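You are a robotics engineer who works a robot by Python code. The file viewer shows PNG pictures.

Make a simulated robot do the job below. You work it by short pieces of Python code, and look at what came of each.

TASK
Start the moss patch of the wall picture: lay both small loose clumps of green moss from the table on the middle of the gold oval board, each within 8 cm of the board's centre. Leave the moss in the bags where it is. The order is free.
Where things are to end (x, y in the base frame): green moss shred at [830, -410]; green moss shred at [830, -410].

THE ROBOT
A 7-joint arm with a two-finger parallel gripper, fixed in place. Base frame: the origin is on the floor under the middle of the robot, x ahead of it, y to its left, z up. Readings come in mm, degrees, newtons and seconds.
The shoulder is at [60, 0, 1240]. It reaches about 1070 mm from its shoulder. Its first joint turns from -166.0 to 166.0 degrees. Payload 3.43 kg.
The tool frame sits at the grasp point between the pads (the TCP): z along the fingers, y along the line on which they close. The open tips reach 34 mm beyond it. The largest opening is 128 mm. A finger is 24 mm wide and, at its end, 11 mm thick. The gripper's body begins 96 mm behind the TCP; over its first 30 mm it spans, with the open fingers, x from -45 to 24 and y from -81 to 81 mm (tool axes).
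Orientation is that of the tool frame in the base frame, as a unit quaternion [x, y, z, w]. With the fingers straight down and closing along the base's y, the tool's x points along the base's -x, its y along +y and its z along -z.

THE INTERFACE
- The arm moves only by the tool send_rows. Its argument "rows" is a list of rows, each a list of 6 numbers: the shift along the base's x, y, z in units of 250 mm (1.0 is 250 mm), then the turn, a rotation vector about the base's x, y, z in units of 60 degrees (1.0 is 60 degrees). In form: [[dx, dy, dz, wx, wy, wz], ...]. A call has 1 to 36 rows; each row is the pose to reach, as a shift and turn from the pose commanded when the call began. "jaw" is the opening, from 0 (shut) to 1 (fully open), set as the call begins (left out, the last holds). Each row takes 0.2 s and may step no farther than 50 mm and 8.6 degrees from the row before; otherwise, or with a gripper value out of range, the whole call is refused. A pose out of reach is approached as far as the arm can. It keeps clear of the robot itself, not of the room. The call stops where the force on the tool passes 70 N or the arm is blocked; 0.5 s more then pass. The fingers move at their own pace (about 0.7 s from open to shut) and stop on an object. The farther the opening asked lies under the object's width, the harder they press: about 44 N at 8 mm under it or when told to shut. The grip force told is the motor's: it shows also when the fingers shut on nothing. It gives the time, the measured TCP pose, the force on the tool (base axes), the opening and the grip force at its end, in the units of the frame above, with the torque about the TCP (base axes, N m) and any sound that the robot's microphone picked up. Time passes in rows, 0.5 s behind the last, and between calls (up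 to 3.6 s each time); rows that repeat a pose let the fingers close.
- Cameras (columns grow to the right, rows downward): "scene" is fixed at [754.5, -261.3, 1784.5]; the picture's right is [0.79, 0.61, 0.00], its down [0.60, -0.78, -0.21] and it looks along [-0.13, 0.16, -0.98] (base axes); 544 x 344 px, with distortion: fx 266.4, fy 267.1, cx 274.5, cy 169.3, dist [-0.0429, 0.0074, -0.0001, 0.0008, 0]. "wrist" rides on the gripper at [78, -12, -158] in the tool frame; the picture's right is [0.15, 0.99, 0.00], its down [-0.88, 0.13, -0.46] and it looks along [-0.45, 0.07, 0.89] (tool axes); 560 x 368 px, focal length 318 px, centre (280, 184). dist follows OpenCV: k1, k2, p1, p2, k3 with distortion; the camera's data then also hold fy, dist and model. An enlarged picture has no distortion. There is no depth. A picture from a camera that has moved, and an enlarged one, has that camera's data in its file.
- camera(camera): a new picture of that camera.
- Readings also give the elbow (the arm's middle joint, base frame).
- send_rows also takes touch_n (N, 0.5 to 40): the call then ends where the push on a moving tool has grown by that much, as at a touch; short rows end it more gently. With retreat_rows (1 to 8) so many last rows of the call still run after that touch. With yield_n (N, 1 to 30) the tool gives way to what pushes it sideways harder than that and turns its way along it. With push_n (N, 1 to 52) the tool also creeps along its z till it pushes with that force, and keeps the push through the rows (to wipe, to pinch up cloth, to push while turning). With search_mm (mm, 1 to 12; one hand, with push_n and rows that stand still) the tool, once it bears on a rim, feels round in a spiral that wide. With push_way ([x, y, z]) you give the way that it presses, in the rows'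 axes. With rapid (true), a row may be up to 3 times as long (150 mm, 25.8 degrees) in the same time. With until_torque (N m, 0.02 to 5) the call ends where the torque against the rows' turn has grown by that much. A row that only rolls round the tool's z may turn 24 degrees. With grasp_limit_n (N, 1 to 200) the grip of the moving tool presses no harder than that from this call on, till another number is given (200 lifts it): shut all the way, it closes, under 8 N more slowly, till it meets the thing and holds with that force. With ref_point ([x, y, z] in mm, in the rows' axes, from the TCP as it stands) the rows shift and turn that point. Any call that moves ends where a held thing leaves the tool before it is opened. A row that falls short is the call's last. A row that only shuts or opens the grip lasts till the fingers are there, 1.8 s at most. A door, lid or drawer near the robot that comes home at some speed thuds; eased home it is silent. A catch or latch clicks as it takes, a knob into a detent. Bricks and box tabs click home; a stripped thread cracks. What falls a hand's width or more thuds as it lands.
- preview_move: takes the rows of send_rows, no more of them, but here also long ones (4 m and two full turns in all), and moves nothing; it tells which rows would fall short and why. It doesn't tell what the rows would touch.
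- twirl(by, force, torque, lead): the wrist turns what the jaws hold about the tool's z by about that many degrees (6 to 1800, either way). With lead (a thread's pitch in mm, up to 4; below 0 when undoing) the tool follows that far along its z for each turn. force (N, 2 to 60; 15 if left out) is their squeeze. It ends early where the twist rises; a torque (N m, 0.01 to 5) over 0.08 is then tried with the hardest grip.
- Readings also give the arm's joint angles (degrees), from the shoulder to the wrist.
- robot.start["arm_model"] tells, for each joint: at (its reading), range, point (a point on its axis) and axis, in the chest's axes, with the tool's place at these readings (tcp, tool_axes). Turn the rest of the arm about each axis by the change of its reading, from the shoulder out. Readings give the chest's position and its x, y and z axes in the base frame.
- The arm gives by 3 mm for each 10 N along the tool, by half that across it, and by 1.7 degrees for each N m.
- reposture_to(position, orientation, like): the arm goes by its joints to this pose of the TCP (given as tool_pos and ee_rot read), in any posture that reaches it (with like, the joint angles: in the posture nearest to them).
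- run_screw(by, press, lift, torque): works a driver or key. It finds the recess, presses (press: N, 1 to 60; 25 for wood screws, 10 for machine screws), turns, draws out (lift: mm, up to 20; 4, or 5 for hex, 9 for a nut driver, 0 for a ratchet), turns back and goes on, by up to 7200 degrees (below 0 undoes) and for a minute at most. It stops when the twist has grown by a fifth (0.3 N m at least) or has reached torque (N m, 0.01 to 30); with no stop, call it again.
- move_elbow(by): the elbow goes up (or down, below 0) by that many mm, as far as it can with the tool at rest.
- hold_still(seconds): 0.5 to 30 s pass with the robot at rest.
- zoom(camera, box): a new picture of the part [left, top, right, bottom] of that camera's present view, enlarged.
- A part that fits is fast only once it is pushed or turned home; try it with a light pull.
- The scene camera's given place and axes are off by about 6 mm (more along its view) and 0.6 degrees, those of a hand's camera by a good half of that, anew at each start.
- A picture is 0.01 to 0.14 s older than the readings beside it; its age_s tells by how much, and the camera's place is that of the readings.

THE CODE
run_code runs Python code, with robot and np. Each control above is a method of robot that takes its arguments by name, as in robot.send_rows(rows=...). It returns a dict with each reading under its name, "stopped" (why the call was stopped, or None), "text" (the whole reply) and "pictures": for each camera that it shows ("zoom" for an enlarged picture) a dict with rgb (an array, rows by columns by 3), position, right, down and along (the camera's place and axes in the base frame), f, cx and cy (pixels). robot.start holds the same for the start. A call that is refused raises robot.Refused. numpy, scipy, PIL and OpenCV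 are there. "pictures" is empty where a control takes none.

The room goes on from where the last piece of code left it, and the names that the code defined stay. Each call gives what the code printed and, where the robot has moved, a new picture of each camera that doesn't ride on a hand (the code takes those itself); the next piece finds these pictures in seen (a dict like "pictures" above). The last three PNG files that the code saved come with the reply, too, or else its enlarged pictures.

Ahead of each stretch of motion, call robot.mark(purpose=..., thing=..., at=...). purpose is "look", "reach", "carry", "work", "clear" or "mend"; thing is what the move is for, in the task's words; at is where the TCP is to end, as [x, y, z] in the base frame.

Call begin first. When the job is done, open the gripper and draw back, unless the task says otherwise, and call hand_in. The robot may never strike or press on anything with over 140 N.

Request:
begin()

```text
The code runs in /workdir/runs/start0.
time_s: 0.0
tool_pos: [319.4, -344.0, 1064.4]
ee_rot: [0.0, 1.0, 0.0, 0.0]
ft_force: [0.3, 0.0, -0.6]
wrist_torque: [-0.06, 0.01, -0.02]
finger_gap: 128.2
gripper_force: 0.0
joint angles: [111.0, 93.7, -80.6, 127.6, 98.7, -95.1, 17.3]
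elbow: [-59.5, -419.4, 1274.6]
chest position: [60.2, 0.8, 1240.1]
chest axes: [[1.0, 0.0, 0.0001], [0.0, 1.0, 0.0001], [-0.0001, -0.0001, 1.0]]
at 0 s; pictures: scene
```

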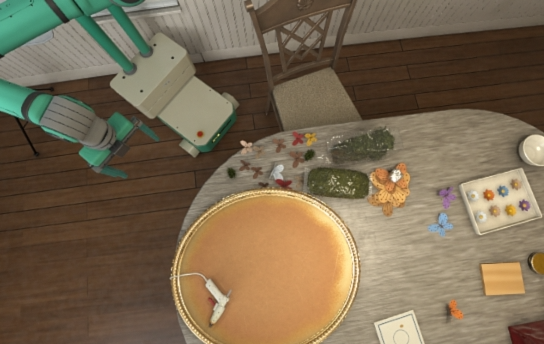

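```python
print(robot.start.keys())
print({k:v for k,v in robot.start.items() if k not in('pictures','text')})
p=robot.start['pictures']['scene']
print({k:v for k,v in p.items() if k!='rgb'})
z1=robot.zoom(camera='scene',box=[210,120,330,200])
z2=robot.zoom(camera='scene',box=[150,110,420,344])
print(z1['text'])
print({k:v for k,v in z1['pictures']['zoom'].items() if k!='rgb'})
w=robot.camera(camera='wrist')
from PIL import Image
Image.fromarray(w['pictures']['wrist']['rgb']).save('w0.png')
Image.fromarray(z1['pictures']['zoom']['rgb']).save('z1.png')
Image.fromarray(z2['pictures']['zoom']['rgb']).save('z2.png')
```

```text
dict_keys(['stopped', 'text', 'time_s', 'tool_pos', 'ee_rot', 'ft_force', 'wrist_torque', 'finger_gap', 'gripper_force', 'joint angles', 'elbow', 'chest position', 'chest axes', 'pictures', 'arm_model'])
{'stopped': None, 'time_s': 0.0, 'tool_pos': [319.4, -344.0, 1064.4], 'ee_rot': [0.0, 1.0, 0.0, 0.0], 'ft_force': [0.3, 0.0, -0.6], 'wrist_torque': [-0.06, 0.01, -0.02], 'finger_gap': 128.2, 'gripper_force': 0.0, 'joint angles': [111.0, 93.7, -80.6, 127.6, 98.7, -95.1, 17.3], 'elbow': [-59.5, -419.4, 1274.6], 'chest position': [60.2, 0.8, 1240.1], 'chest axes': [[1.0, 0.0, 0.0001], [0.0, 1.0, 0.0001], [-0.0001, -0.0001, 1.0]], 'arm_model': {'at': [111.01, 93.7, -80.62, 127.58, 98.68, -95.14, 17.26], 'range': [[-164.0, 164.0], [-84.0, 124.0], [-147.0, 147.0], [2.0, 147.0], [-164.0, 164.0], [-115.0, 115.0], [-172.0, 172.0]], 'point': [[0.2, 0.1, 100.1], [0.2, 0.1, 0.1], [-46.5, -121.3, 8.6], [-117.8, -418.7, 34.9], [10.9, -420.7, 52.0], [260.1, -343.2, 75.4], [260.1, -343.2, 5.4]], 'axis': [[-0.0001, -0.0001, -1.0], [-0.9335, 0.3585, 0.0001], [-0.3578, -0.9316, 0.0647], [-0.1292, 0.118, 0.9846], [0.9511, 0.2956, 0.0894], [0.2968, -0.9549, 0.0001], [-0.0002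, -0.0002, -1.0]], 'slides': [False, False, False, False, False, False, False], 'tcp': [260.1, -343.3, -175.6], 'tool_axes': [[-1.0, -0.0001, 0.0002], [-0.0001, 1.0, -0.0002], [-0.0002, -0.0002, -1.0]]}}
{'position': array([ 754.5, -261.3, 1784.5]), 'right': array([0.7927, 0.6097, 0.    ]), 'down': array([ 0.5966, -0.7757, -0.2058]), 'along': array([-0.1255,  0.1632, -0.9786]), 'f': 266.4, 'cx': 274.5, 'cy': 169.3, 'fy': 267.1, 'dist': array([-0.0429,  0.0074, -0.0001,  0.0008,  0.    ]), 'model': 'radial', 'age_s': 0.13}
4.31 times; it has an f, cx and cy of its own
{'position': array([ 754.5, -261.3, 1784.5]), 'right': array([0.7927, 0.6097, 0.    ]), 'down': array([ 0.5966, -0.7757, -0.2058]), 'along': array([-0.1255,  0.1632, -0.9786]), 'f': 1148.8, 'cx': 291.5, 'cy': 212.9, 'age_s': 0.13}
at 0 s; pictures: w0.png, z1.png, z2.png
```

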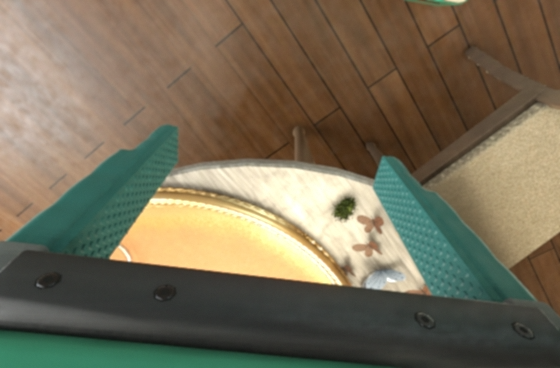

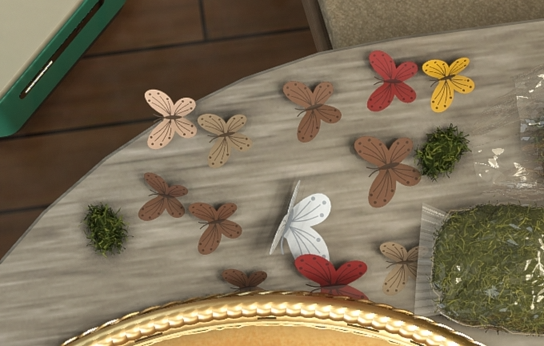

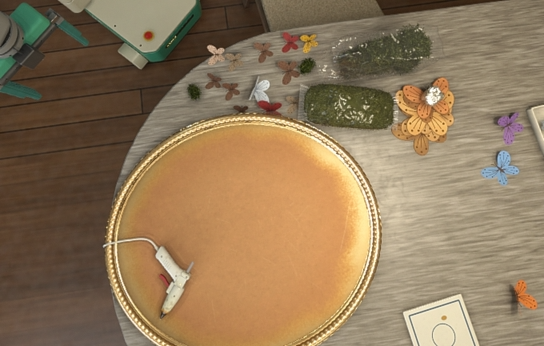

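```python
import cv2
def ray(p,u,v):
    if 'dist' in p:
        K=np.array([[p['f'],0,p['cx']],[0,p.get('fy',p['f']),p['cy']],[0,0,1]])
        x,y=cv2.undistortPoints(np.array([[[u,v]]],float),K,np.array(p['dist']))[0,0]
    else:
        x=(u-p['cx'])/p['f'];y=(v-p['cy'])/p['f']
    d=x*np.array(p['right'])+y*np.array(p['down'])+np.array(p['along'])
    return np.array(p['position'],float),d/np.linalg.norm(d)
def onz(p,u,v,z):
    o,d=ray(p,u,v);return o+d*(z-o[2])/d[2]
def tri(*rs):
    A=np.zeros((3,3));b=np.zeros(3)
    for o,d in rs:
        M=np.eye(3)-np.outer(d,d);A+=M;b+=M@o
    x=np.linalg.solve(A,b)
    return x,[np.linalg.norm(np.cross(x-o,d)) for o,d in rs]
def proj(p,X):
    q=np.array(X)-p['position'];z=q@p['along']
    return p['cx']+p['f']*(q@p['right'])/z,p['cy']+p['f']*(q@p['down'])/z
Z1=z1['pictures']['zoom'];Z2=z2['pictures']['zoom']
wz=robot.zoom(camera='wrist',box=[300,170,440,300])['pictures']['zoom']
W=w['pictures']['wrist']
print({k:v for k,v in W.items() if k!='rgb'})
print(tri(ray(Z1,105,228),ray(W,345,209)))
print(tri(ray(Z1,163,196),ray(W,371,223)))
print(tri(ray(Z1,215,225),ray(W,368,247)))
Image.fromarray(wz['rgb']).save('wz.png')
za=robot.zoom(camera='scene',box=[205,150,265,195])['pictures']['zoom']
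zb=robot.zoom(camera='scene',box=[280,130,340,180])['pictures']['zoom']
Image.fromarray(za['rgb']).save('za.png');Image.fromarray(zb['rgb']).save('zb.png')
```

```text
{'position': array([ 240.8, -355.5, 1221.7]), 'right': array([-1.464e-01,  9.892e-01, -8.000e-04]), 'down': array([0.8798, 0.1306, 0.457 ]), 'along': array([ 0.4522,  0.0662, -0.8894]), 'f': 318.3, 'cx': 280.0, 'cy': 184.0, 'age_s': 0.105}
(array([ 500.36000218, -206.81845466,  770.20941169]), [np.float64(1.4302293427514414), np.float64(1.4302293427514376)])
(array([ 523.04709118, -153.10844885,  766.40729149]), [np.float64(3.0514841790357106), np.float64(3.0514841790356884)])
(array([ 576.19088349, -144.02430136,  763.60397371]), [np.float64(1.9470714685907005), np.float64(1.9470714685906787)])
at 0 s; pictures: wz.png, za.png, zb.png
```

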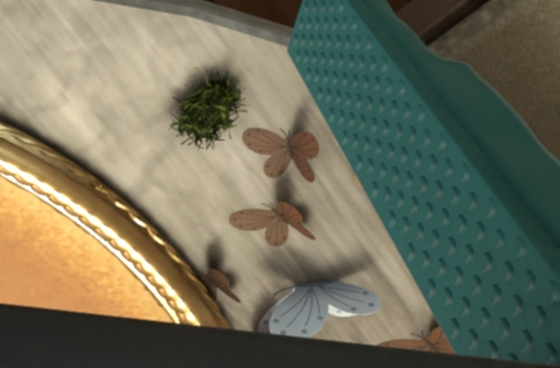

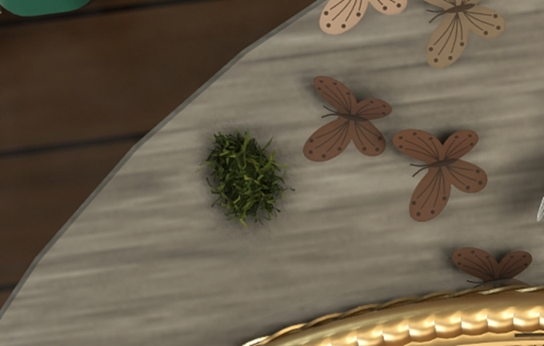

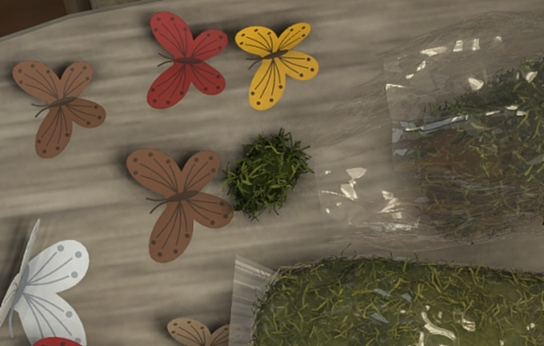

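```python
def topview(p,x0,x1,y0,y1,z,s=4,name=None,grid=20):
    # image: right = -y ... use right=+x, up=+y
    xs=np.arange(x0,x1,1/s);ys=np.arange(y1,y0,-1/s)
    X,Y=np.meshgrid(xs,ys)
    q=np.stack([X,Y,np.full_like(X,z)],-1)-p['position']
    zz=q@p['along'];a=q@p['right']/zz;b=q@p['down']/zz
    if 'dist' in p:
        k1,k2,p1,p2,k3=p['dist'];r=a*a+b*b;f=1+k1*r+k2*r*r
        a,b=a*f+2*p1*a*b+p2*(r+2*a*a),b*f+p1*(r+2*b*b)+2*p2*a*b
    u=p['cx']+p['f']*a;v=p['cy']+p.get('fy',p['f'])*b
    im=cv2.remap(np.ascontiguousarray(p['rgb']),u.astype('f4'),v.astype('f4'),cv2.INTER_CUBIC)
    ov=im.copy()
    for x in range(int(np.ceil(x0/grid))*grid,int(x1),grid):
        c=int((x-x0)*s);cv2.line(ov,(c,0),(c,im.shape[0]),(255,255,255),1)
    for y in range(int(np.ceil(y0/grid))*grid,int(y1),grid):
        c=int((y1-y)*s);cv2.line(ov,(0,c),(im.shape[1],c),(255,255,255),1)
    im=cv2.addWeighted(im,.75,ov,.25,0)
    for x in range(int(np.ceil(x0/grid))*grid,int(x1),grid):
        cv2.putText(im,str(x),(int((x-x0)*s)+2,12),0,.4,(0,255,255),1)
    for y in range(int(np.ceil(y0/grid))*grid,int(y1),grid):
        cv2.putText(im,str(y),(2,int((y1-y)*s)-2),0,.4,(0,255,255),1)
    if name: Image.fromarray(im).save(name)
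    return im
topview(za,430,600,-280,-110,765,name='ta.png')
topview(zb,610,800,-70,100,765,name='tb.png')
topview(robot.start['pictures']['scene'],350,1250,-800,150,770,s=0.8,grid=100,name='tc.png')
print(onz(za,247,179,768),onz(zb,267,174,768))
```

```text
[ 501.78780188 -206.15420485  768.        ] [698.53118523  37.18159366 768.        ]
at 0 s; pictures: ta.png, tb.png, tc.png
```

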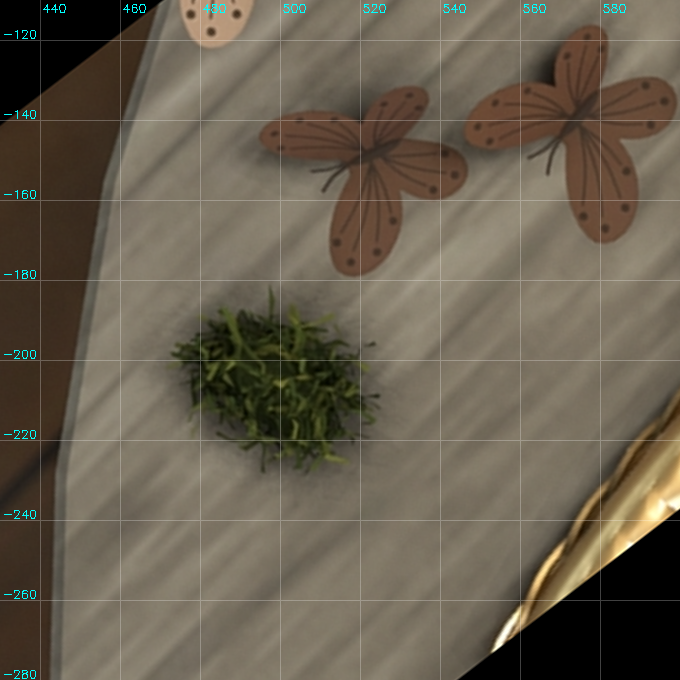

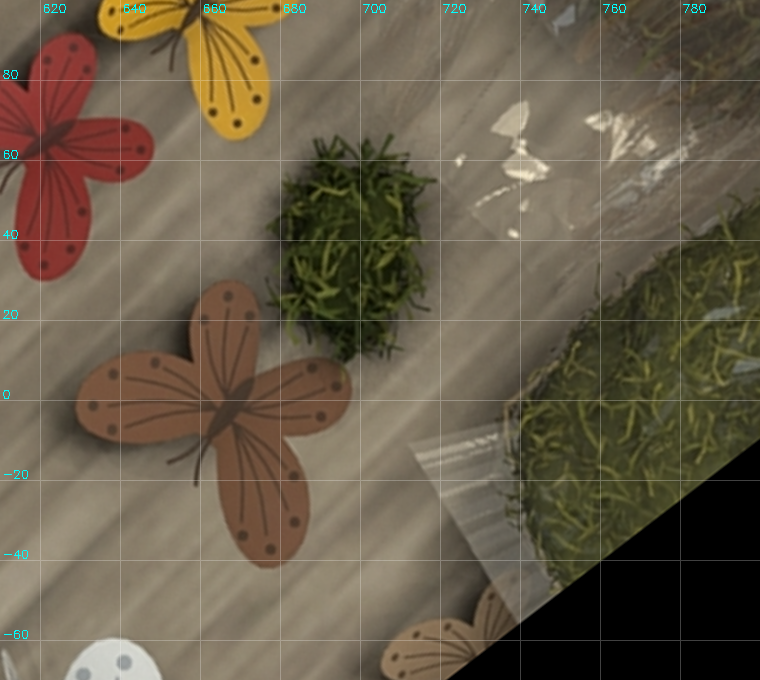

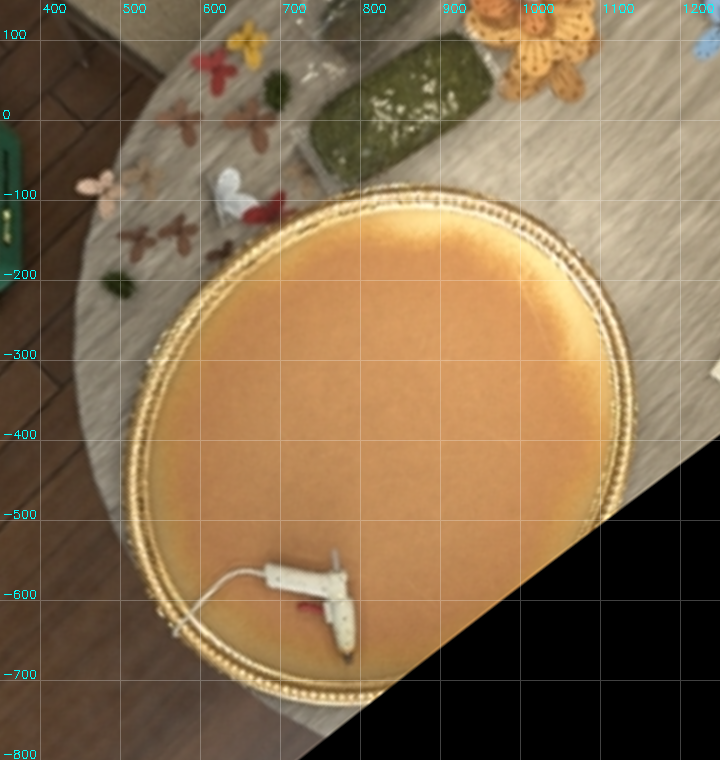

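```python
from scipy.spatial.transform import Rotation as R
from scipy.interpolate import PchipInterpolator
cmd={'p':np.array(robot.start['tool_pos']),'yaw':0.0}
def mkrows(wps,vmax=40.,wmax=7.,nmin=3):
    P=np.array([[*cmd['p'],cmd['yaw']]]+[list(x) for x in wps],float)
    d=np.maximum(np.linalg.norm(np.diff(P[:,:3],axis=0),axis=1)/vmax,np.abs(np.diff(P[:,3]))/wmax)
    s=np.r_[0,np.cumsum(d)]
    f=PchipInterpolator(s,P) if len(P)>2 else (lambda t:P[0]+np.outer(t/s[-1],P[1]-P[0]))
    n=max(nmin,int(np.ceil(s[-1])))
    while True:
        t=np.arange(n+1)/n
        a=min(0.3,2.5/n)
        e=np.where(t<a,t*t/(2*a),np.where(t>1-a,1-a-(1-t)**2/(2*a),t-a/2))/(1-a)
        Q=f(e*s[-1]);D=np.diff(Q,axis=0)
        if np.linalg.norm(D[:,:3],axis=1).max()<=min(49,vmax*1.15) and np.abs(D[:,3]).max()<=min(8.4,wmax*1.15):break
        n+=1
    Q=Q[1:]
    return [[*((q[:3]-cmd['p'])/250).tolist(),0,0,float((q[3]-cmd['yaw'])/60)] for q in Q],Q
def show(r):
    print({k:r.get(k) for k in('stopped','time_s','tool_pos','ee_rot','ft_force','finger_gap','gripper_force','joint angles','elbow')})
def go(wps,vmax=40.,wmax=7.,**kw):
    rows,Q=mkrows(wps,vmax,wmax)
    r=robot.send_rows(rows=rows,**kw)
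    if r['stopped'] is None: cmd['p']=Q[-1,:3].copy();cmd['yaw']=Q[-1,3]
    else: cmd['p']=np.array(r['tool_pos']);print(r['text'])
    show(r);return r
for tgt in ([500,-206,795,18],[830,-430,810,45],[698,40,795,75]):
    rows=[[*((np.array(tgt[:3])-cmd['p'])/250).tolist(),0,0,tgt[3]/60]]
    print(robot.preview_move(rows=rows)['text'])
robot.mark(purpose='reach',thing='green moss clump (by the table edge)',at=[500,-206,860])
r=go([[500,-206,860,18]],jaw=64/128)
W1=r['pictures']['wrist'] if 'wrist' in r['pictures'] else robot.camera(camera='wrist')['pictures']['wrist']
W1=robot.camera(camera='wrist')['pictures']['wrist']
Image.fromarray(W1['rgb']).save('w1.png')
```

```text
every row is in reach
would fall short: row 1 (row 1: the arm is stretched; short by 84.0 mm and 7.0 degrees; no clear posture reaches the last pose from here)
every row is in reach
{'stopped': None, 'time_s': 2.5, 'tool_pos': [500.4, -205.6, 860.9], 'ee_rot': [-0.157, 0.988, -0.002, -0.001], 'ft_force': [0.0, -0.2, -1.1], 'finger_gap': 64.1, 'gripper_force': 0.0, 'joint angles': [79.8, 79.3, -100.6, 116.5, 75.5, -85.6, 20.4], 'elbow': [176.6, -410.9, 1154.7]}
at 2 s; pictures: scene, w1.png
```

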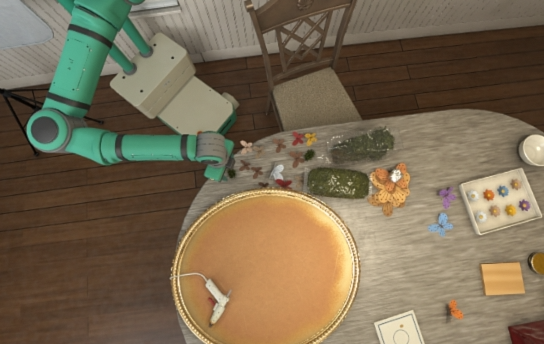

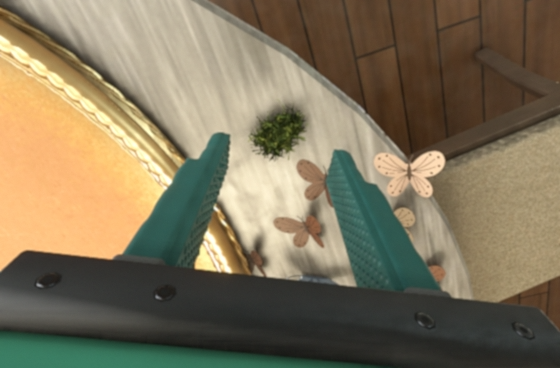

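```python
wz1=robot.zoom(camera='wrist',box=[210,90,390,270])['pictures']['zoom']
Image.fromarray(wz1['rgb']).save('wz1.png')
print({k:v for k,v in wz1.items() if k!='rgb'}, wz1['rgb'].shape)
topview(wz1,430,600,-280,-110,765,name='ta1.png')
topview(wz,430,600,-280,-110,765,name='ta0.png')
def Rt(yaw,tilt=0,az=0):
    # fingers lean toward azimuth az by tilt
    ax=np.array([np.sin(np.radians(az)),-np.cos(np.radians(az)),0])
    return R.from_rotvec(ax*np.radians(tilt))*R.from_euler('z',yaw,degrees=True)*R.from_quat([0,1,0,0])
Rc=Rt(18)
for pos in ([830,-410,800],[815,-430,800],[815,-380,800],[800,-395,800]):
  for yaw in (-26,18,64):
    for tilt in (0,15,25,35):
        rv=(Rt(yaw,tilt,-28)*Rc.inv()).as_rotvec(degrees=True)/60
        rows=[[*((np.array(pos)-cmd['p'])/250).tolist(),*rv.tolist()]]
        print(pos,yaw,tilt,robot.preview_move(rows=rows)['text'][:140])
```

```text
{'position': array([ 430.1, -242.4, 1018.4]), 'right': array([-0.4463,  0.8949, -0.0044]), 'down': array([0.7967, 0.3996, 0.4535]), 'along': array([ 0.4076,  0.1988, -0.8912]), 'f': 650.7, 'cx': 239.1, 'cy': 192.2, 'age_s': 0.136} (368, 560, 3)
[830, -410, 800] -26 0 would fall short: row 1 (row 1: the arm is stretched; short by 68.0 mm and 8.0 degrees; no clear posture reaches the last pose from here)
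[830, -410, 800] -26 15 would fall short: row 1 (row 1: the arm is stretched; short by 9.0 mm and 1.0 degrees; no clear posture reaches the last pose from here; it 
[830, -410, 800] -26 25 every row is in reach
[830, -410, 800] -26 35 every row is in reach
[830, -410, 800] 18 0 would fall short: row 1 (row 1: the arm is stretched; short by 69.0 mm and 0.0 degrees; no clear posture reaches the last pose from here)
[830, -410, 800] 18 15 would fall short: row 1 (row 1: the arm is stretched; short by 9.0 mm and 0.0 degrees; no clear posture reaches the last pose from here; it 
[830, -410, 800] 18 25 every row is in reach
[830, -410, 800] 18 35 every row is in reach
[830, -410, 800] 64 0 would fall short: row 1 (row 1: the arm is stretched; short by 69.0 mm and 8.0 degrees; no clear posture reaches the last pose from here)
[830, -410, 800] 64 15 would fall short: row 1 (row 1: the arm is stretched; short by 9.0 mm and 1.0 degrees; no clear posture reaches the last pose from here; it 
[830, -410, 800] 64 25 every row is in reach
[830, -410, 800] 64 35 every row is in reach
[815, -430, 800] -26 0 would fall short: row 1 (row 1: the arm is stretched; short by 65.0 mm and 8.0 degrees; no clear posture reaches the last pose from here)
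[815, -430, 800] -26 15 would fall short: row 1 (row 1: the arm is stretched; short by 5.0 mm and 1.0 degrees; no clear posture reaches the last pose from here; it 
[815, -430, 800] -26 25 every row is in reach
[815, -430, 800] -26 35 every row is in reach
[815, -430, 800] 18 0 would fall short: row 1 (row 1: the arm is stretched; short by 65.0 mm and 0.0 degrees; no clear posture reaches the last pose from here)
[815, -430, 800] 18 15 would fall short: row 1 (row 1: the arm is stretched; short by 5.0 mm and 0.0 degrees; no clear posture reaches the last pose from here; it 
[815, -430, 800] 18 25 every row is in reach
[815, -430, 800] 18 35 every row is in reach
[815, -430, 800] 64 0 would fall short: row 1 (row 1: the arm is stretched; short by 66.0 mm and 8.0 degrees; no clear posture reaches the last pose from here)
[815, -430, 800] 64 15 would fall short: row 1 (row 1: the arm is stretched; short by 5.0 mm and 1.0 degrees; no clear posture reaches the last pose from here; it 
[815, -430, 800] 64 25 every row is in reach
[815, -430, 800] 64 35 every row is in reach
[815, -380, 800] -26 0 would fall short: row 1 (row 1: the arm is stretched; short by 43.0 mm and 5.0 degrees; no clear posture reaches the last pose from here; it
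[815, -380, 800] -26 15 every row is in reach
[815, -380, 800] -26 25 every row is in reach
[815, -380, 800] -26 35 every row is in reach
[815, -380, 800] 18 0 would fall short: row 1 (row 1: the arm is stretched; short by 43.0 mm and 0.0 degrees; no clear posture reaches the last pose from here; it
[815, -380, 800] 18 15 every row is in reach
[815, -380, 800] 18 25 every row is in reach
[815, -380, 800] 18 35 every row is in reach
[815, -380, 800] 64 0 would fall short: row 1 (row 1: the arm is stretched; short by 43.0 mm and 5.0 degrees; no clear posture reaches the last pose from here; it
[815, -380, 800] 64 15 every row is in reach
[815, -380, 800] 64 25 every row is in reach
[815, -380, 800] 64 35 every row is in reach
[800, -395, 800] -26 0 would fall short: row 1 (row 1: the arm is stretched; short by 37.0 mm and 4.0 degrees; no clear posture reaches the last pose from here; it
[800, -395, 800] -26 15 every row is in reach
[800, -395, 800] -26 25 every row is in reach
[800, -395, 800] -26 35 every row is in reach
[800, -395, 800] 18 0 would fall short: row 1 (row 1: the arm is stretched; short by 37.0 mm and 0.0 degrees; no clear posture reaches the last pose from here; it
[800, -395, 800] 18 15 every row is in reach
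[800, -395, 800] 18 25 every row is in reach
[800, -395, 800] 18 35 every row is in reach
[800, -395, 800] 64 0 would fall short: row 1 (row 1: the arm is stretched; short by 37.0 mm and 4.0 degrees; no clear posture reaches the last pose from here; it
[800, -395, 800] 64 15 every row is in reach
[800, -395, 800] 64 25 every row is in reach
[800, -395, 800] 64 35 every row is in reach
at 2 s; pictures: scene, wz1.png, ta1.png, ta0.png
```

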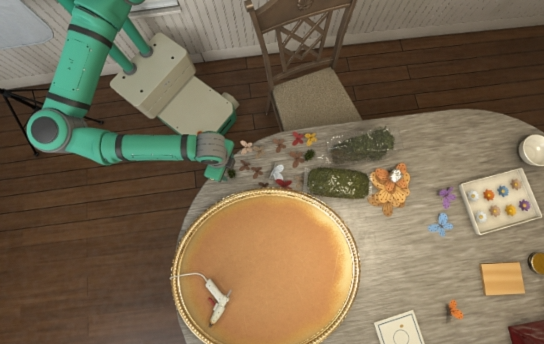

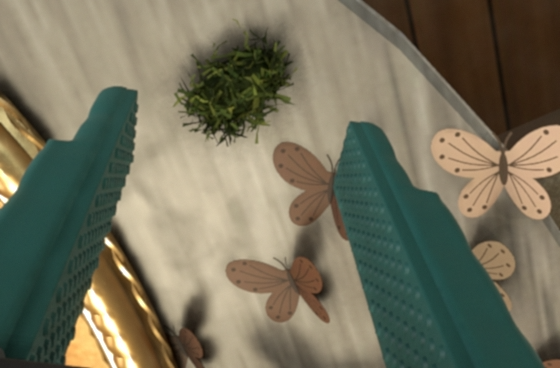

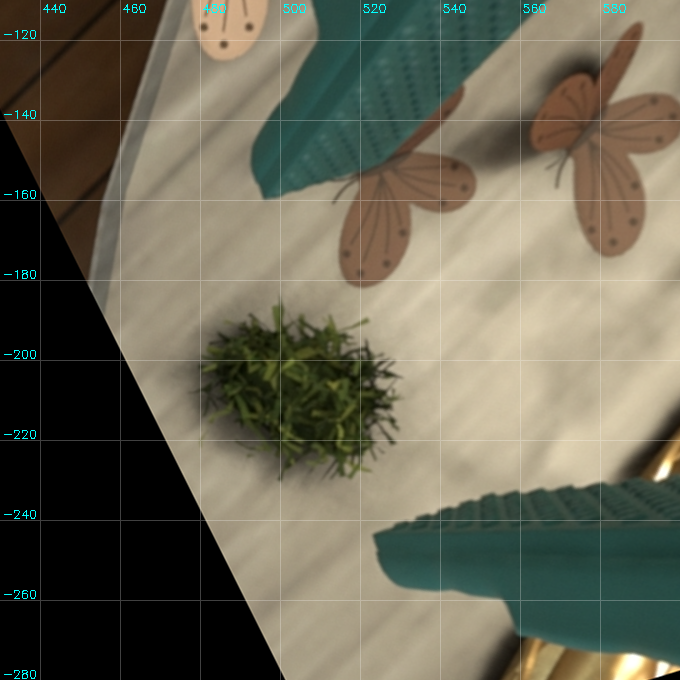

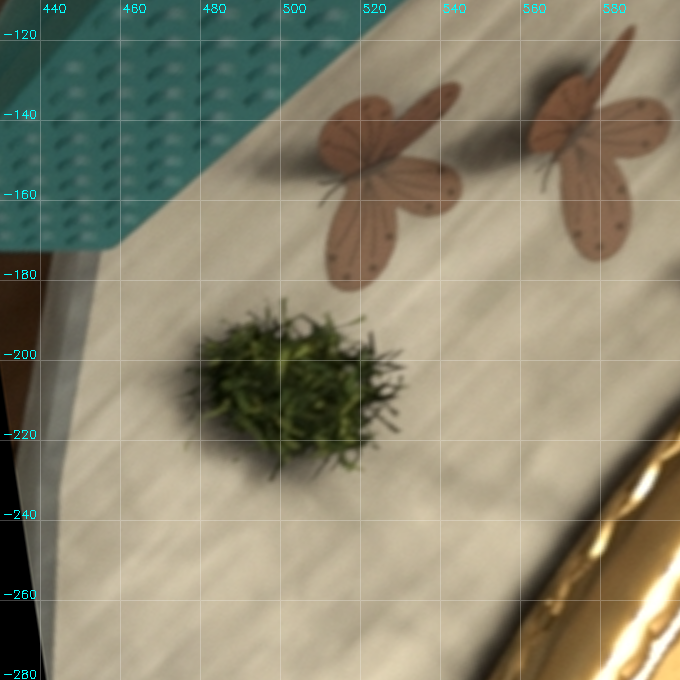

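```python
fa=robot.zoom(camera='wrist',box=[180,115,270,175])['pictures']['zoom']
fb=robot.zoom(camera='wrist',box=[300,130,390,190])['pictures']['zoom']
def toolframe(r): return np.array(r['tool_pos']),R.from_quat(r['ee_rot'])
r1=r
tp,tR=toolframe(r1)
for f,s,n in ((fa,-1,'fa.png'),(fb,1,'fb.png')):
    im=cv2.resize(f['rgb'],None,fx=1.5,fy=1.5,interpolation=cv2.INTER_CUBIC)
    for x in (-12,-6,0,6,12):
        for y in (32,43):
            u,v=proj(f,tp+tR.apply([x,s*y,34]));cv2.circle(im,(int(u*1.5),int(v*1.5)),3,(255,0,0),-1)
    Image.fromarray(im).save(n)
def tv2(x0,y1,px,py,z=765,s=4): return np.array([x0+px/s,y1-py/s,z])
pts=[((351,262),(346,278),(360,273)),((445,153),(444,171),(455,166)),((454,174),(451,191),(464,188)),((433,190),(428,205),(442,203)),((604,228),(596,246),(610,242)),((323,191),(319,206),(333,203))]
for a,b,c in pts:
    rs=[]
    for p,q in ((za,a),(wz,b),(wz1,c)):
        d=tv2(430,-110,*q)-p['position'];rs.append((p['position'],d/np.linalg.norm(d)))
    print(tri(rs[1],rs[2])[0].round(1),tri(rs[0],rs[2])[0].round(1),tri(rs[0],rs[1])[0].round(1))
```

```text
[ 524.5 -174.7  751.9] [ 518.8 -177.3  767.4] [ 517.7 -176.8  762.3]
[ 549.7 -146.8  751.7] [ 542.4 -150.3  766.9] [ 541.7 -150.   763.2]
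[ 552.6 -151.7  750.3] [ 544.6 -155.6  766.9] [ 543.8 -155.   762.8]
[ 546.6 -155.6  750.5] [ 539.3 -159.5  766.7] [ 538.3 -158.7  762.5]
[ 592.2 -165.1  748. ] [ 581.6 -168.9  765.9] [ 581.1 -168.4  761.7]
[ 517.4 -156.3  752.2] [ 512.  -159.7  767.2] [ 510.8 -158.9  762.6]
at 2 s; pictures: fa.png, fb.png
```

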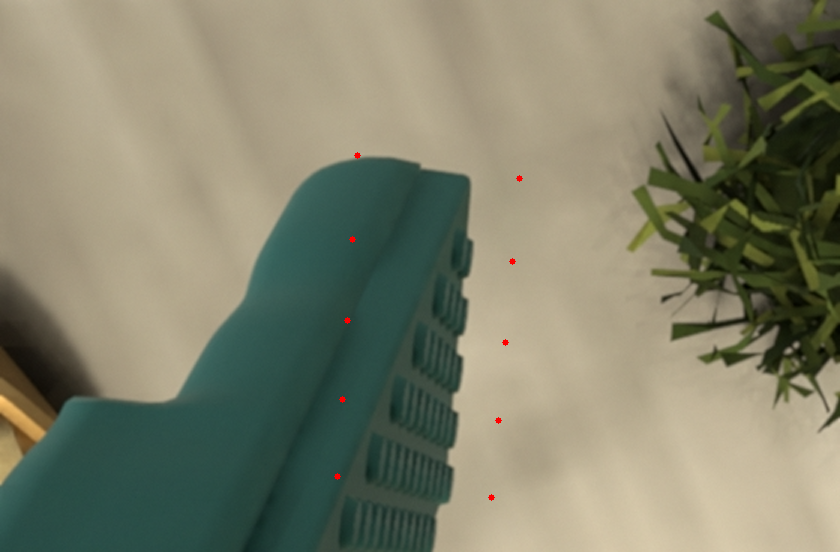

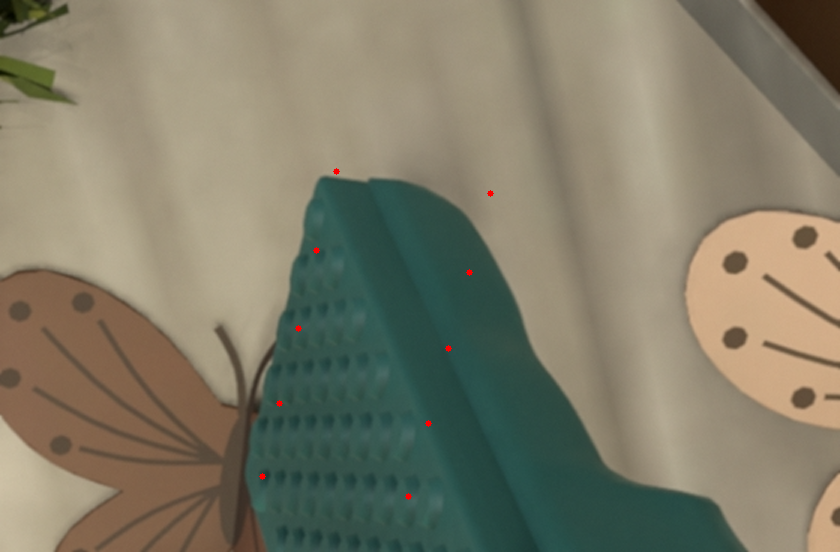

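```python
robot.mark(purpose='reach',thing='green moss clump (by the table edge)',at=[503,-207,788])
r=go([[503,-207,804,18]],vmax=22)
Wa=r['pictures'].get('wrist')
r=go([[503,-207,787,18]],vmax=2.5,touch_n=2.5)
wz2=robot.zoom(camera='wrist',box=[190,100,390,280])['pictures']['zoom']
Image.fromarray(wz2['rgb']).save('wz2.png')
topview(wz2,430,600,-280,-110,765,name='ta2.png')
```

```text
{'stopped': None, 'time_s': 3.7, 'tool_pos': [504.5, -206.9, 804.1], 'ee_rot': [-0.157, 0.988, -0.001, -0.001], 'ft_force': [0.5, 0.1, 0.9], 'finger_gap': 64.1, 'gripper_force': 0.1, 'joint angles': [79.1, 75.6, -105.2, 112.7, 70.6, -82.2, 18.9], 'elbow': [177.9, -400.4, 1121.7]}
time_s: 5.6
tool_pos: [502.2, -207.6, 794.1]
ee_rot: [-0.157, 0.988, -0.001, -0.001]
ft_force: [-0.2, -0.6, 0.6]
wrist_torque: [-0.01, 0.03, 0.0]
finger_gap: 64.1
gripper_force: 0.1
joint angles: [79.3, 74.8, -105.9, 112.3, 69.6, -81.7, 18.7]
elbow: [176.1, -401.9, 1114.8]
joints allow a turn about the tool's z of: [170.0, -190.0]
chest position: [60.3, 0.8, 1240.0]
chest axes: [[1.0, 0.0, 0.0001], [0.0, 1.0, 0.0001], [-0.0001, -0.0001, 1.0]]
stopped in row 7: the force on the tool changed by as much as was asked; the commanded pose now lies on the row's line, as far along as the tool got
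{'stopped': "stopped in row 7: the force on the tool changed by as much as was asked; the commanded pose now lies on the row's line, as far along as the tool got", 'time_s': 5.6, 'tool_pos': [502.2, -207.6, 794.1], 'ee_rot': [-0.157, 0.988, -0.001, -0.001], 'ft_force': [-0.2, -0.6, 0.6], 'finger_gap': 64.1, 'gripper_force': 0.1, 'joint angles': [79.3, 74.8, -105.9, 112.3, 69.6, -81.7, 18.7], 'elbow': [176.1, -401.9, 1114.8]}
at 6 s; pictures: scene, wz2.png, ta2.png
```

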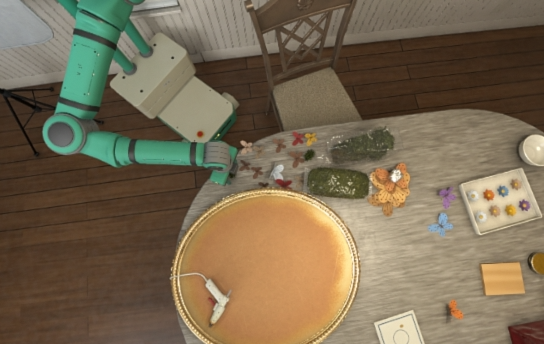

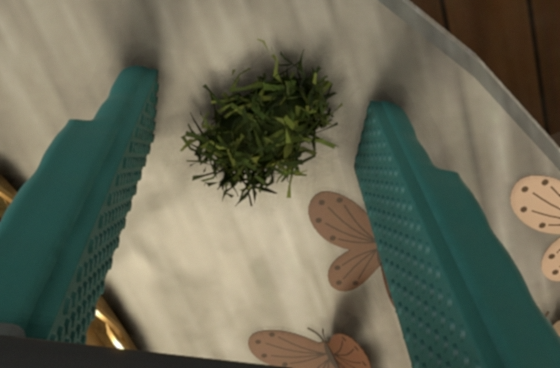

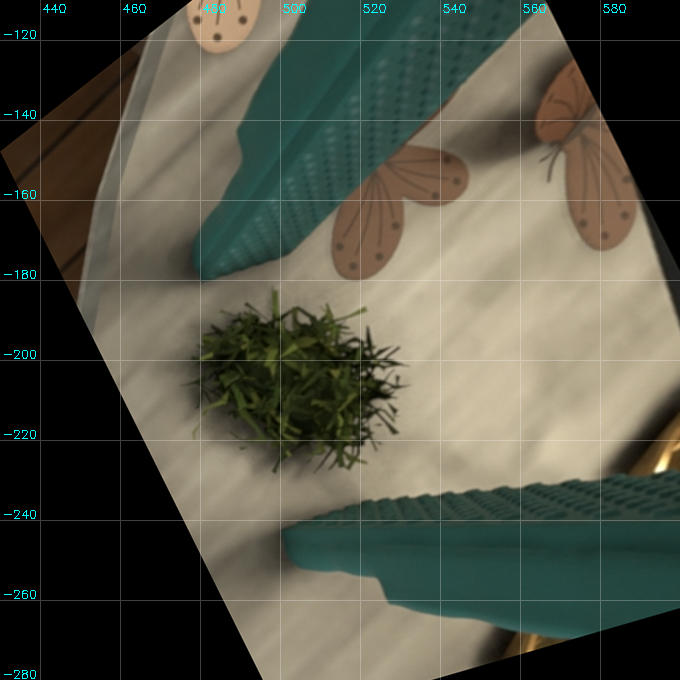

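```python
robot.mark(purpose='reach',thing='green moss clump (by the table edge)',at=[502,-207.5,796])
r=robot.send_rows(rows=[[0,0,2/250,0,0,0]]*6,jaw=0,grasp_limit_n=8)
cmd['p']=cmd['p']+[0,0,2]
show(r)
wz3=robot.zoom(camera='wrist',box=[190,100,390,280])['pictures']['zoom']
Image.fromarray(wz3['rgb']).save('wz3.png')
```

```text
{'stopped': None, 'time_s': 7.3, 'tool_pos': [504.0, -205.5, 796.2], 'ee_rot': [-0.157, 0.988, 0.0, 0.0], 'ft_force': [0.8, 0.6, 0.0], 'finger_gap': 43.2, 'gripper_force': 0.0, 'joint angles': [79.2, 74.8, -105.8, 112.4, 69.8, -81.9, 18.7], 'elbow': [176.1, -401.9, 1114.8]}
at 7 s; pictures: scene, wz3.png
```

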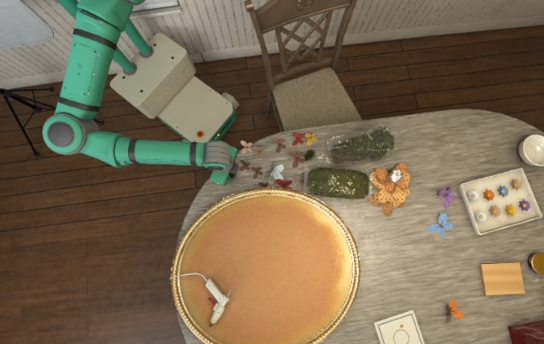

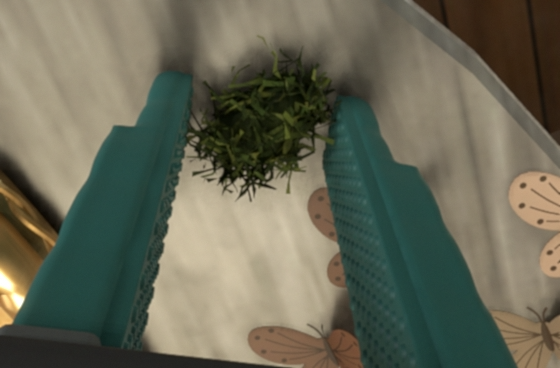

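```python
r=robot.hold_still(seconds=1.0);show(r)
wz3=robot.zoom(camera='wrist',box=[190,100,390,280])['pictures']['zoom']
Image.fromarray(wz3['rgb']).save('wz3.png')
```

```text
{'stopped': None, 'time_s': 9.4, 'tool_pos': [503.9, -205.5, 796.1], 'ee_rot': [-0.157, 0.988, 0.0, 0.0], 'ft_force': [-0.2, -0.5, 0.4], 'finger_gap': 10.0, 'gripper_force': 0.1, 'joint angles': [79.3, 74.8, -105.7, 112.4, 69.8, -81.8, 18.7], 'elbow': [176.1, -401.9, 1114.8]}
at 9 s; pictures: scene, wz3.png
```

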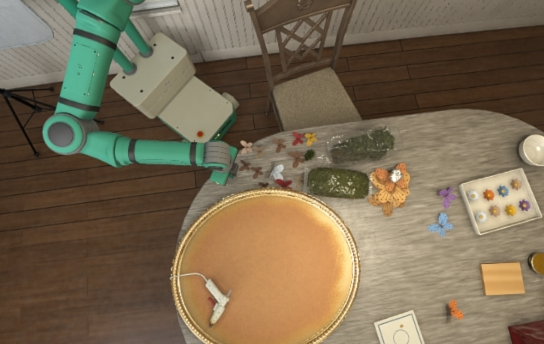

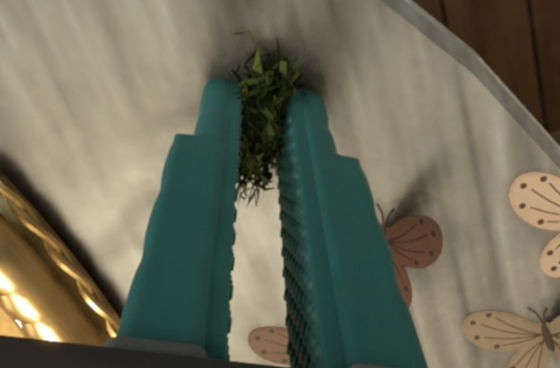

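```python
r=robot.hold_still(seconds=0.5);show(r);print(r['text'])
wz4=robot.zoom(camera='wrist',box=[240,105,340,210])['pictures']['zoom']
Image.fromarray(wz4['rgb']).save('wz4.png')
```

```text
{'stopped': None, 'time_s': 9.9, 'tool_pos': [503.8, -205.5, 796.3], 'ee_rot': [-0.157, 0.988, 0.0, 0.0], 'ft_force': [-0.8, 0.3, 0.1], 'finger_gap': 0.8, 'gripper_force': 32.1, 'joint angles': [79.3, 74.8, -105.7, 112.4, 69.8, -81.9, 18.7], 'elbow': [176.1, -401.9, 1114.8]}
time_s: 9.9
tool_pos: [503.8, -205.5, 796.3]
ee_rot: [-0.157, 0.988, 0.0, 0.0]
ft_force: [-0.8, 0.3, 0.1]
mean force: [-0.4, 0.13, -0.04]
wrist_torque: [0.02, 0.02, 0.02]
finger_gap: 0.8
gripper_force: 32.1
joint angles: [79.3, 74.8, -105.7, 112.4, 69.8, -81.9, 18.7]
elbow: [176.1, -401.9, 1114.8]
chest position: [60.3, 0.8, 1240.0]
chest axes: [[1.0, 0.0, 0.0001], [0.0, 1.0, 0.0001], [-0.0001, -0.0001, 1.0]]
at 10 s; pictures: scene, wz4.png
```

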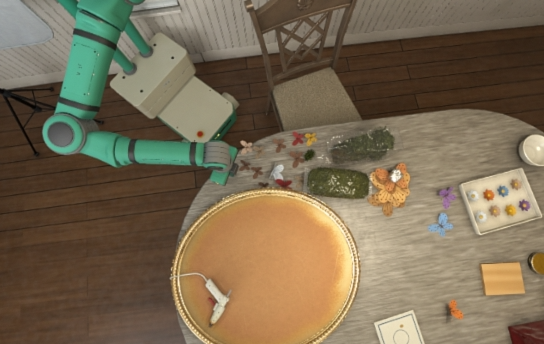

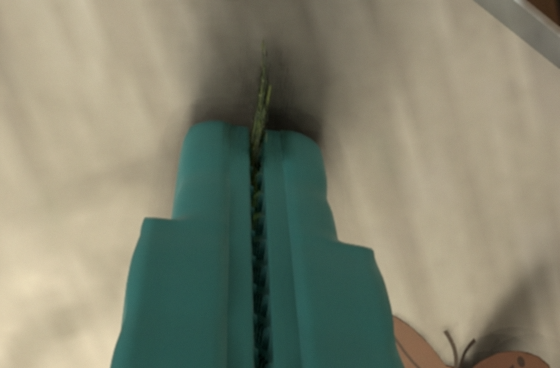

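```python
AZ=-28
cmd={'s':np.array([*cmd['p'],18.,0.])}
print(cmd)
def mkrows(wps,vmax=40.,wmax=7.,nmin=3):
    P=np.array([cmd['s']]+[list(x) for x in wps],float)
    D=np.diff(P,axis=0)
    d=np.maximum(np.linalg.norm(D[:,:3],axis=1)/vmax,np.linalg.norm(D[:,3:],axis=1)/wmax)
    s=np.r_[0,np.cumsum(d)]
    f=PchipInterpolator(s,P) if len(P)>2 else (lambda t:P[0]+np.outer(t/s[-1],P[1]-P[0]))
    n=max(nmin,int(np.ceil(s[-1])))
    while True:
        t=np.arange(n+1)/n
        a=min(0.3,2.5/n)
        e=np.where(t<a,t*t/(2*a),np.where(t>1-a,1-a-(1-t)**2/(2*a),t-a/2))/(1-a)
        Q=f(e*s[-1]);D=np.diff(Q,axis=0)
        Rs=[Rt(q[3],q[4],AZ) for q in Q]
        ang=max(np.degrees((b*a_.inv()).magnitude()) for a_,b in zip(Rs,Rs[1:]))
        if np.linalg.norm(D[:,:3],axis=1).max()<=min(49,vmax*1.15) and ang<=min(8.3,wmax*1.15):break
        n+=1
    rows=[[*((q[:3]-P[0,:3])/250).tolist(),*((r_*Rs[0].inv()).as_rotvec(degrees=True)/60).tolist()] for q,r_ in zip(Q[1:],Rs[1:])]
    return rows,Q[1:]
def go(wps,vmax=40.,wmax=7.,**kw):
    rows,Q=mkrows(wps,vmax,wmax)
    r=robot.send_rows(rows=rows,**kw)
    if r['stopped'] is None: cmd['s']=Q[-1].copy()
    else:
        i=np.argmin(np.linalg.norm(Q[:,:3]-r['tool_pos'],axis=1))
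        cmd['s']=np.array([*r['tool_pos'],*Q[i,3:]])
    show(r);return r
def tcp_for(tip,tilt):
    return np.array(tip)-34*Rt(0,tilt,AZ).apply([0,0,1])
for tilt in (20,22,25,28):
    T=tcp_for([852,-422,772],tilt);H=T+[-10,5,50]
    carry=[[508,-209,850,16,0],[680,-320,895,-8,12],[*H,-28,tilt],[*T,-28,tilt]]
    rows,Q=mkrows(carry);print(tilt,T.round(),len(rows),robot.preview_move(rows=rows)['text'])
T=tcp_for([852,-422,772],25)
for y2 in (-100,80):
    wps=[[*T,-28,25],[750,-200,900,(y2-28)/2,12],[698,40,860,y2,0],[698,40,796,y2,0]]
    R0=Rt(18,0,AZ)
    rows=[[*((np.array(w_[:3])-cmd['s'][:3])/250).tolist(),*((Rt(w_[3],w_[4],AZ)*R0.inv()).as_rotvec(degrees=True)/60).tolist()] for w_ in wps]
    print(y2,robot.preview_move(rows=rows)['text'])
```

```text
{'s': array([ 502.2, -207.6,  796.1,   18. ,    0. ])}
20 [ 842. -417.  804.] 17 every row is in reach
22 [ 841. -416.  804.] 16 every row is in reach
25 [ 839. -415.  803.] 16 every row is in reach
28 [ 838. -415.  802.] 16 every row is in reach
-100 every row is in reach
80 every row is in reach
at 10 s; pictures: scene
```

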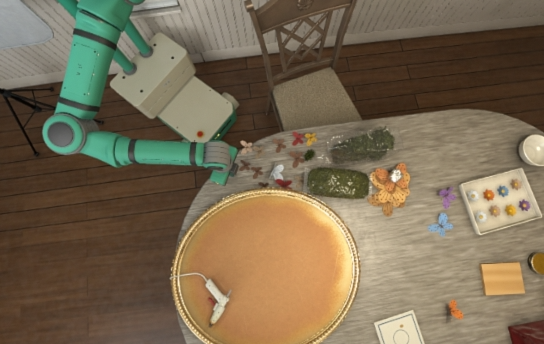

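```python
TILT=24
T1=tcp_for([850,-421,772],TILT);H1=T1+[0,0,38]
robot.mark(purpose='carry',thing='first green moss clump to the middle of the gold oval board',at=T1.round().tolist())
r=go([[508,-209,850,16,0],[680,-320,885,-8,13],[*H1,-28,TILT]])
W5=robot.camera(camera='wrist')['pictures']['wrist']
Image.fromarray(W5['rgb']).save('w5.png')
z5=robot.zoom(camera='scene',box=[170,130,370,344])['pictures']['zoom']
Image.fromarray(z5['rgb']).save('z5.png')
wz5=robot.zoom(camera='wrist',box=[220,95,360,220])['pictures']['zoom']
Image.fromarray(wz5['rgb']).save('wz5.png')
```

```text
{'stopped': None, 'time_s': 13.5, 'tool_pos': [838.7, -413.0, 839.2], 'ee_rot': [0.236, 0.949, -0.051, 0.201], 'ft_force': [-0.1, 0.0, -0.7], 'finger_gap': 0.4, 'gripper_force': 31.9, 'joint angles': [47.2, 75.3, -85.1, 40.4, 66.6, -59.9, 24.8], 'elbow': [375.8, -277.8, 1130.5]}
at 14 s; pictures: scene, w5.png, z5.png, wz5.png
```

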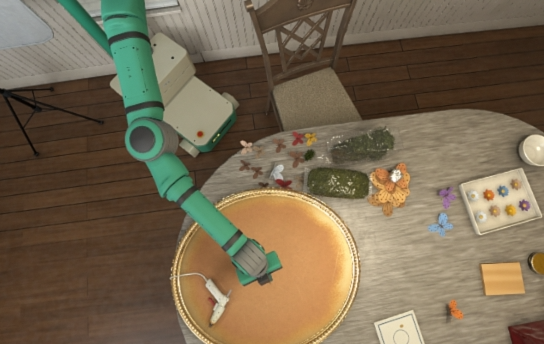

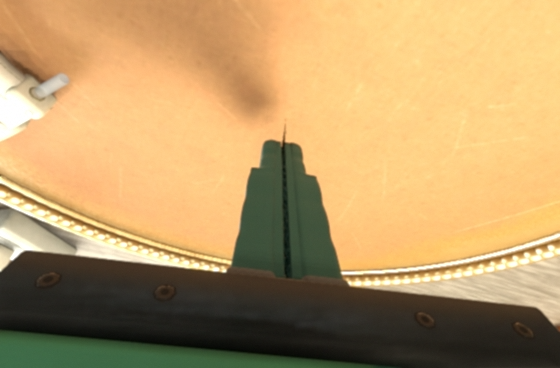

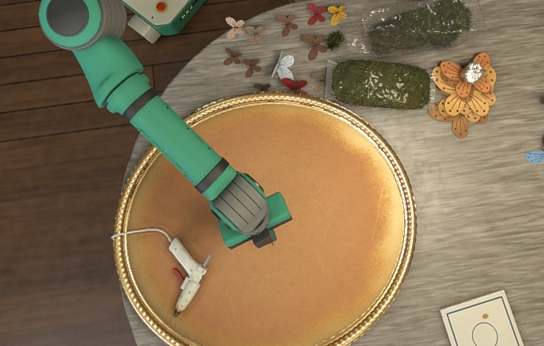

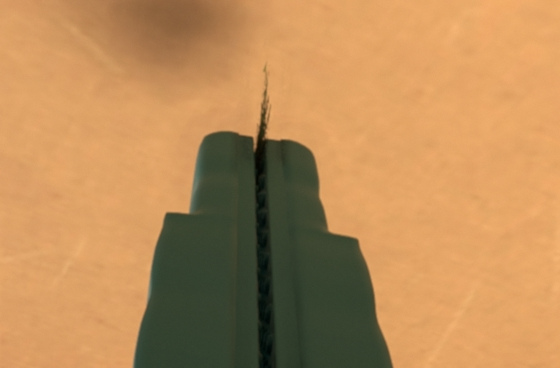

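```python
r=go([[T1[0],T1[1],797,-28,TILT]],vmax=3.2,touch_n=2.5)
wz6=robot.zoom(camera='wrist',box=[200,80,380,220])['pictures']['zoom']
Image.fromarray(wz6['rgb']).save('wz6.png')
```

```text
{'stopped': "stopped in row 13: the force on the tool changed by as much as was asked; the commanded pose now lies on the row's line, as far along as the tool got", 'time_s': 16.7, 'tool_pos': [838.0, -413.3, 804.9], 'ee_rot': [0.237, 0.949, -0.051, 0.201], 'ft_force': [-0.5, 0.3, 1.1], 'finger_gap': 0.4, 'gripper_force': 32.2, 'joint angles': [44.9, 72.8, -84.0, 35.2, 66.0, -57.0, 22.2], 'elbow': [383.8, -262.8, 1114.7]}
at 17 s; pictures: scene, wz6.png
```

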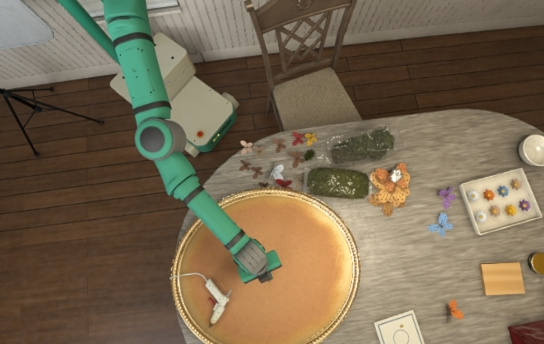

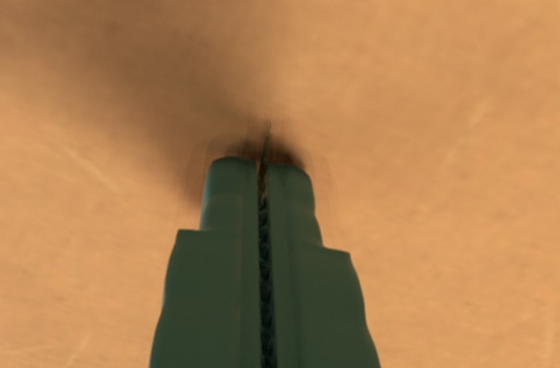

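```python
robot.mark(purpose='clear',thing='first green moss clump',at=[838,-413,807])
r=robot.send_rows(rows=[[0,0,2/250,0,0,0]]*3,jaw=56/128)
cmd['s'][2]+=2
show(r)
wz7=robot.zoom(camera='wrist',box=[200,80,380,220])['pictures']['zoom']
Image.fromarray(wz7['rgb']).save('wz7.png')
```

```text
{'stopped': None, 'time_s': 17.6, 'tool_pos': [838.6, -413.5, 806.6], 'ee_rot': [0.237, 0.949, -0.051, 0.201], 'ft_force': [-0.1, -0.5, 0.7], 'finger_gap': 56.0, 'gripper_force': 0.1, 'joint angles': [45.2, 72.9, -83.9, 35.8, 65.8, -57.2, 22.4], 'elbow': [382.3, -270.3, 1117.1]}
at 18 s; pictures: scene, wz7.png
```

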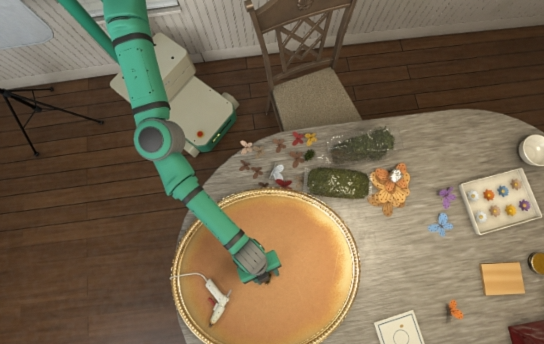

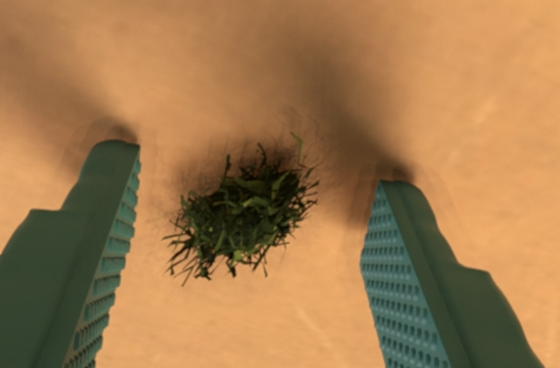

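```python
s=cmd['s']
wps=[[s[0]-16,s[1]+9,855,-30,TILT-1],[760,-190,895,-65,11],[698,41,850,-100,0]]
rows,Q=mkrows(wps);print(len(rows),robot.preview_move(rows=rows)['text'])
robot.mark(purpose='reach',thing='second green moss clump (between the butterflies and the bags)',at=[698,41,850])
r=go(wps)
W8=robot.camera(camera='wrist')['pictures']['wrist']
Image.fromarray(W8['rgb']).save('w8.png')
wz8=robot.zoom(camera='wrist',box=[180,70,390,230])['pictures']['zoom']
Image.fromarray(wz8['rgb']).save('wz8.png')
topview(wz8,610,800,-70,100,765,name='tb8.png')
```

```text
17 every row is in reach
{'stopped': None, 'time_s': 21.6, 'tool_pos': [698.8, 39.8, 850.9], 'ee_rot': [0.766, 0.643, 0.002, 0.0], 'ft_force': [0.0, 0.1, 0.8], 'finger_gap': 56.0, 'gripper_force': 0.1, 'joint angles': [36.7, 64.8, -78.7, 86.2, 63.9, -98.5, 145.0], 'elbow': [401.2, -203.5, 1062.9]}
at 22 s; pictures: scene, w8.png, wz8.png, tb8.png
```

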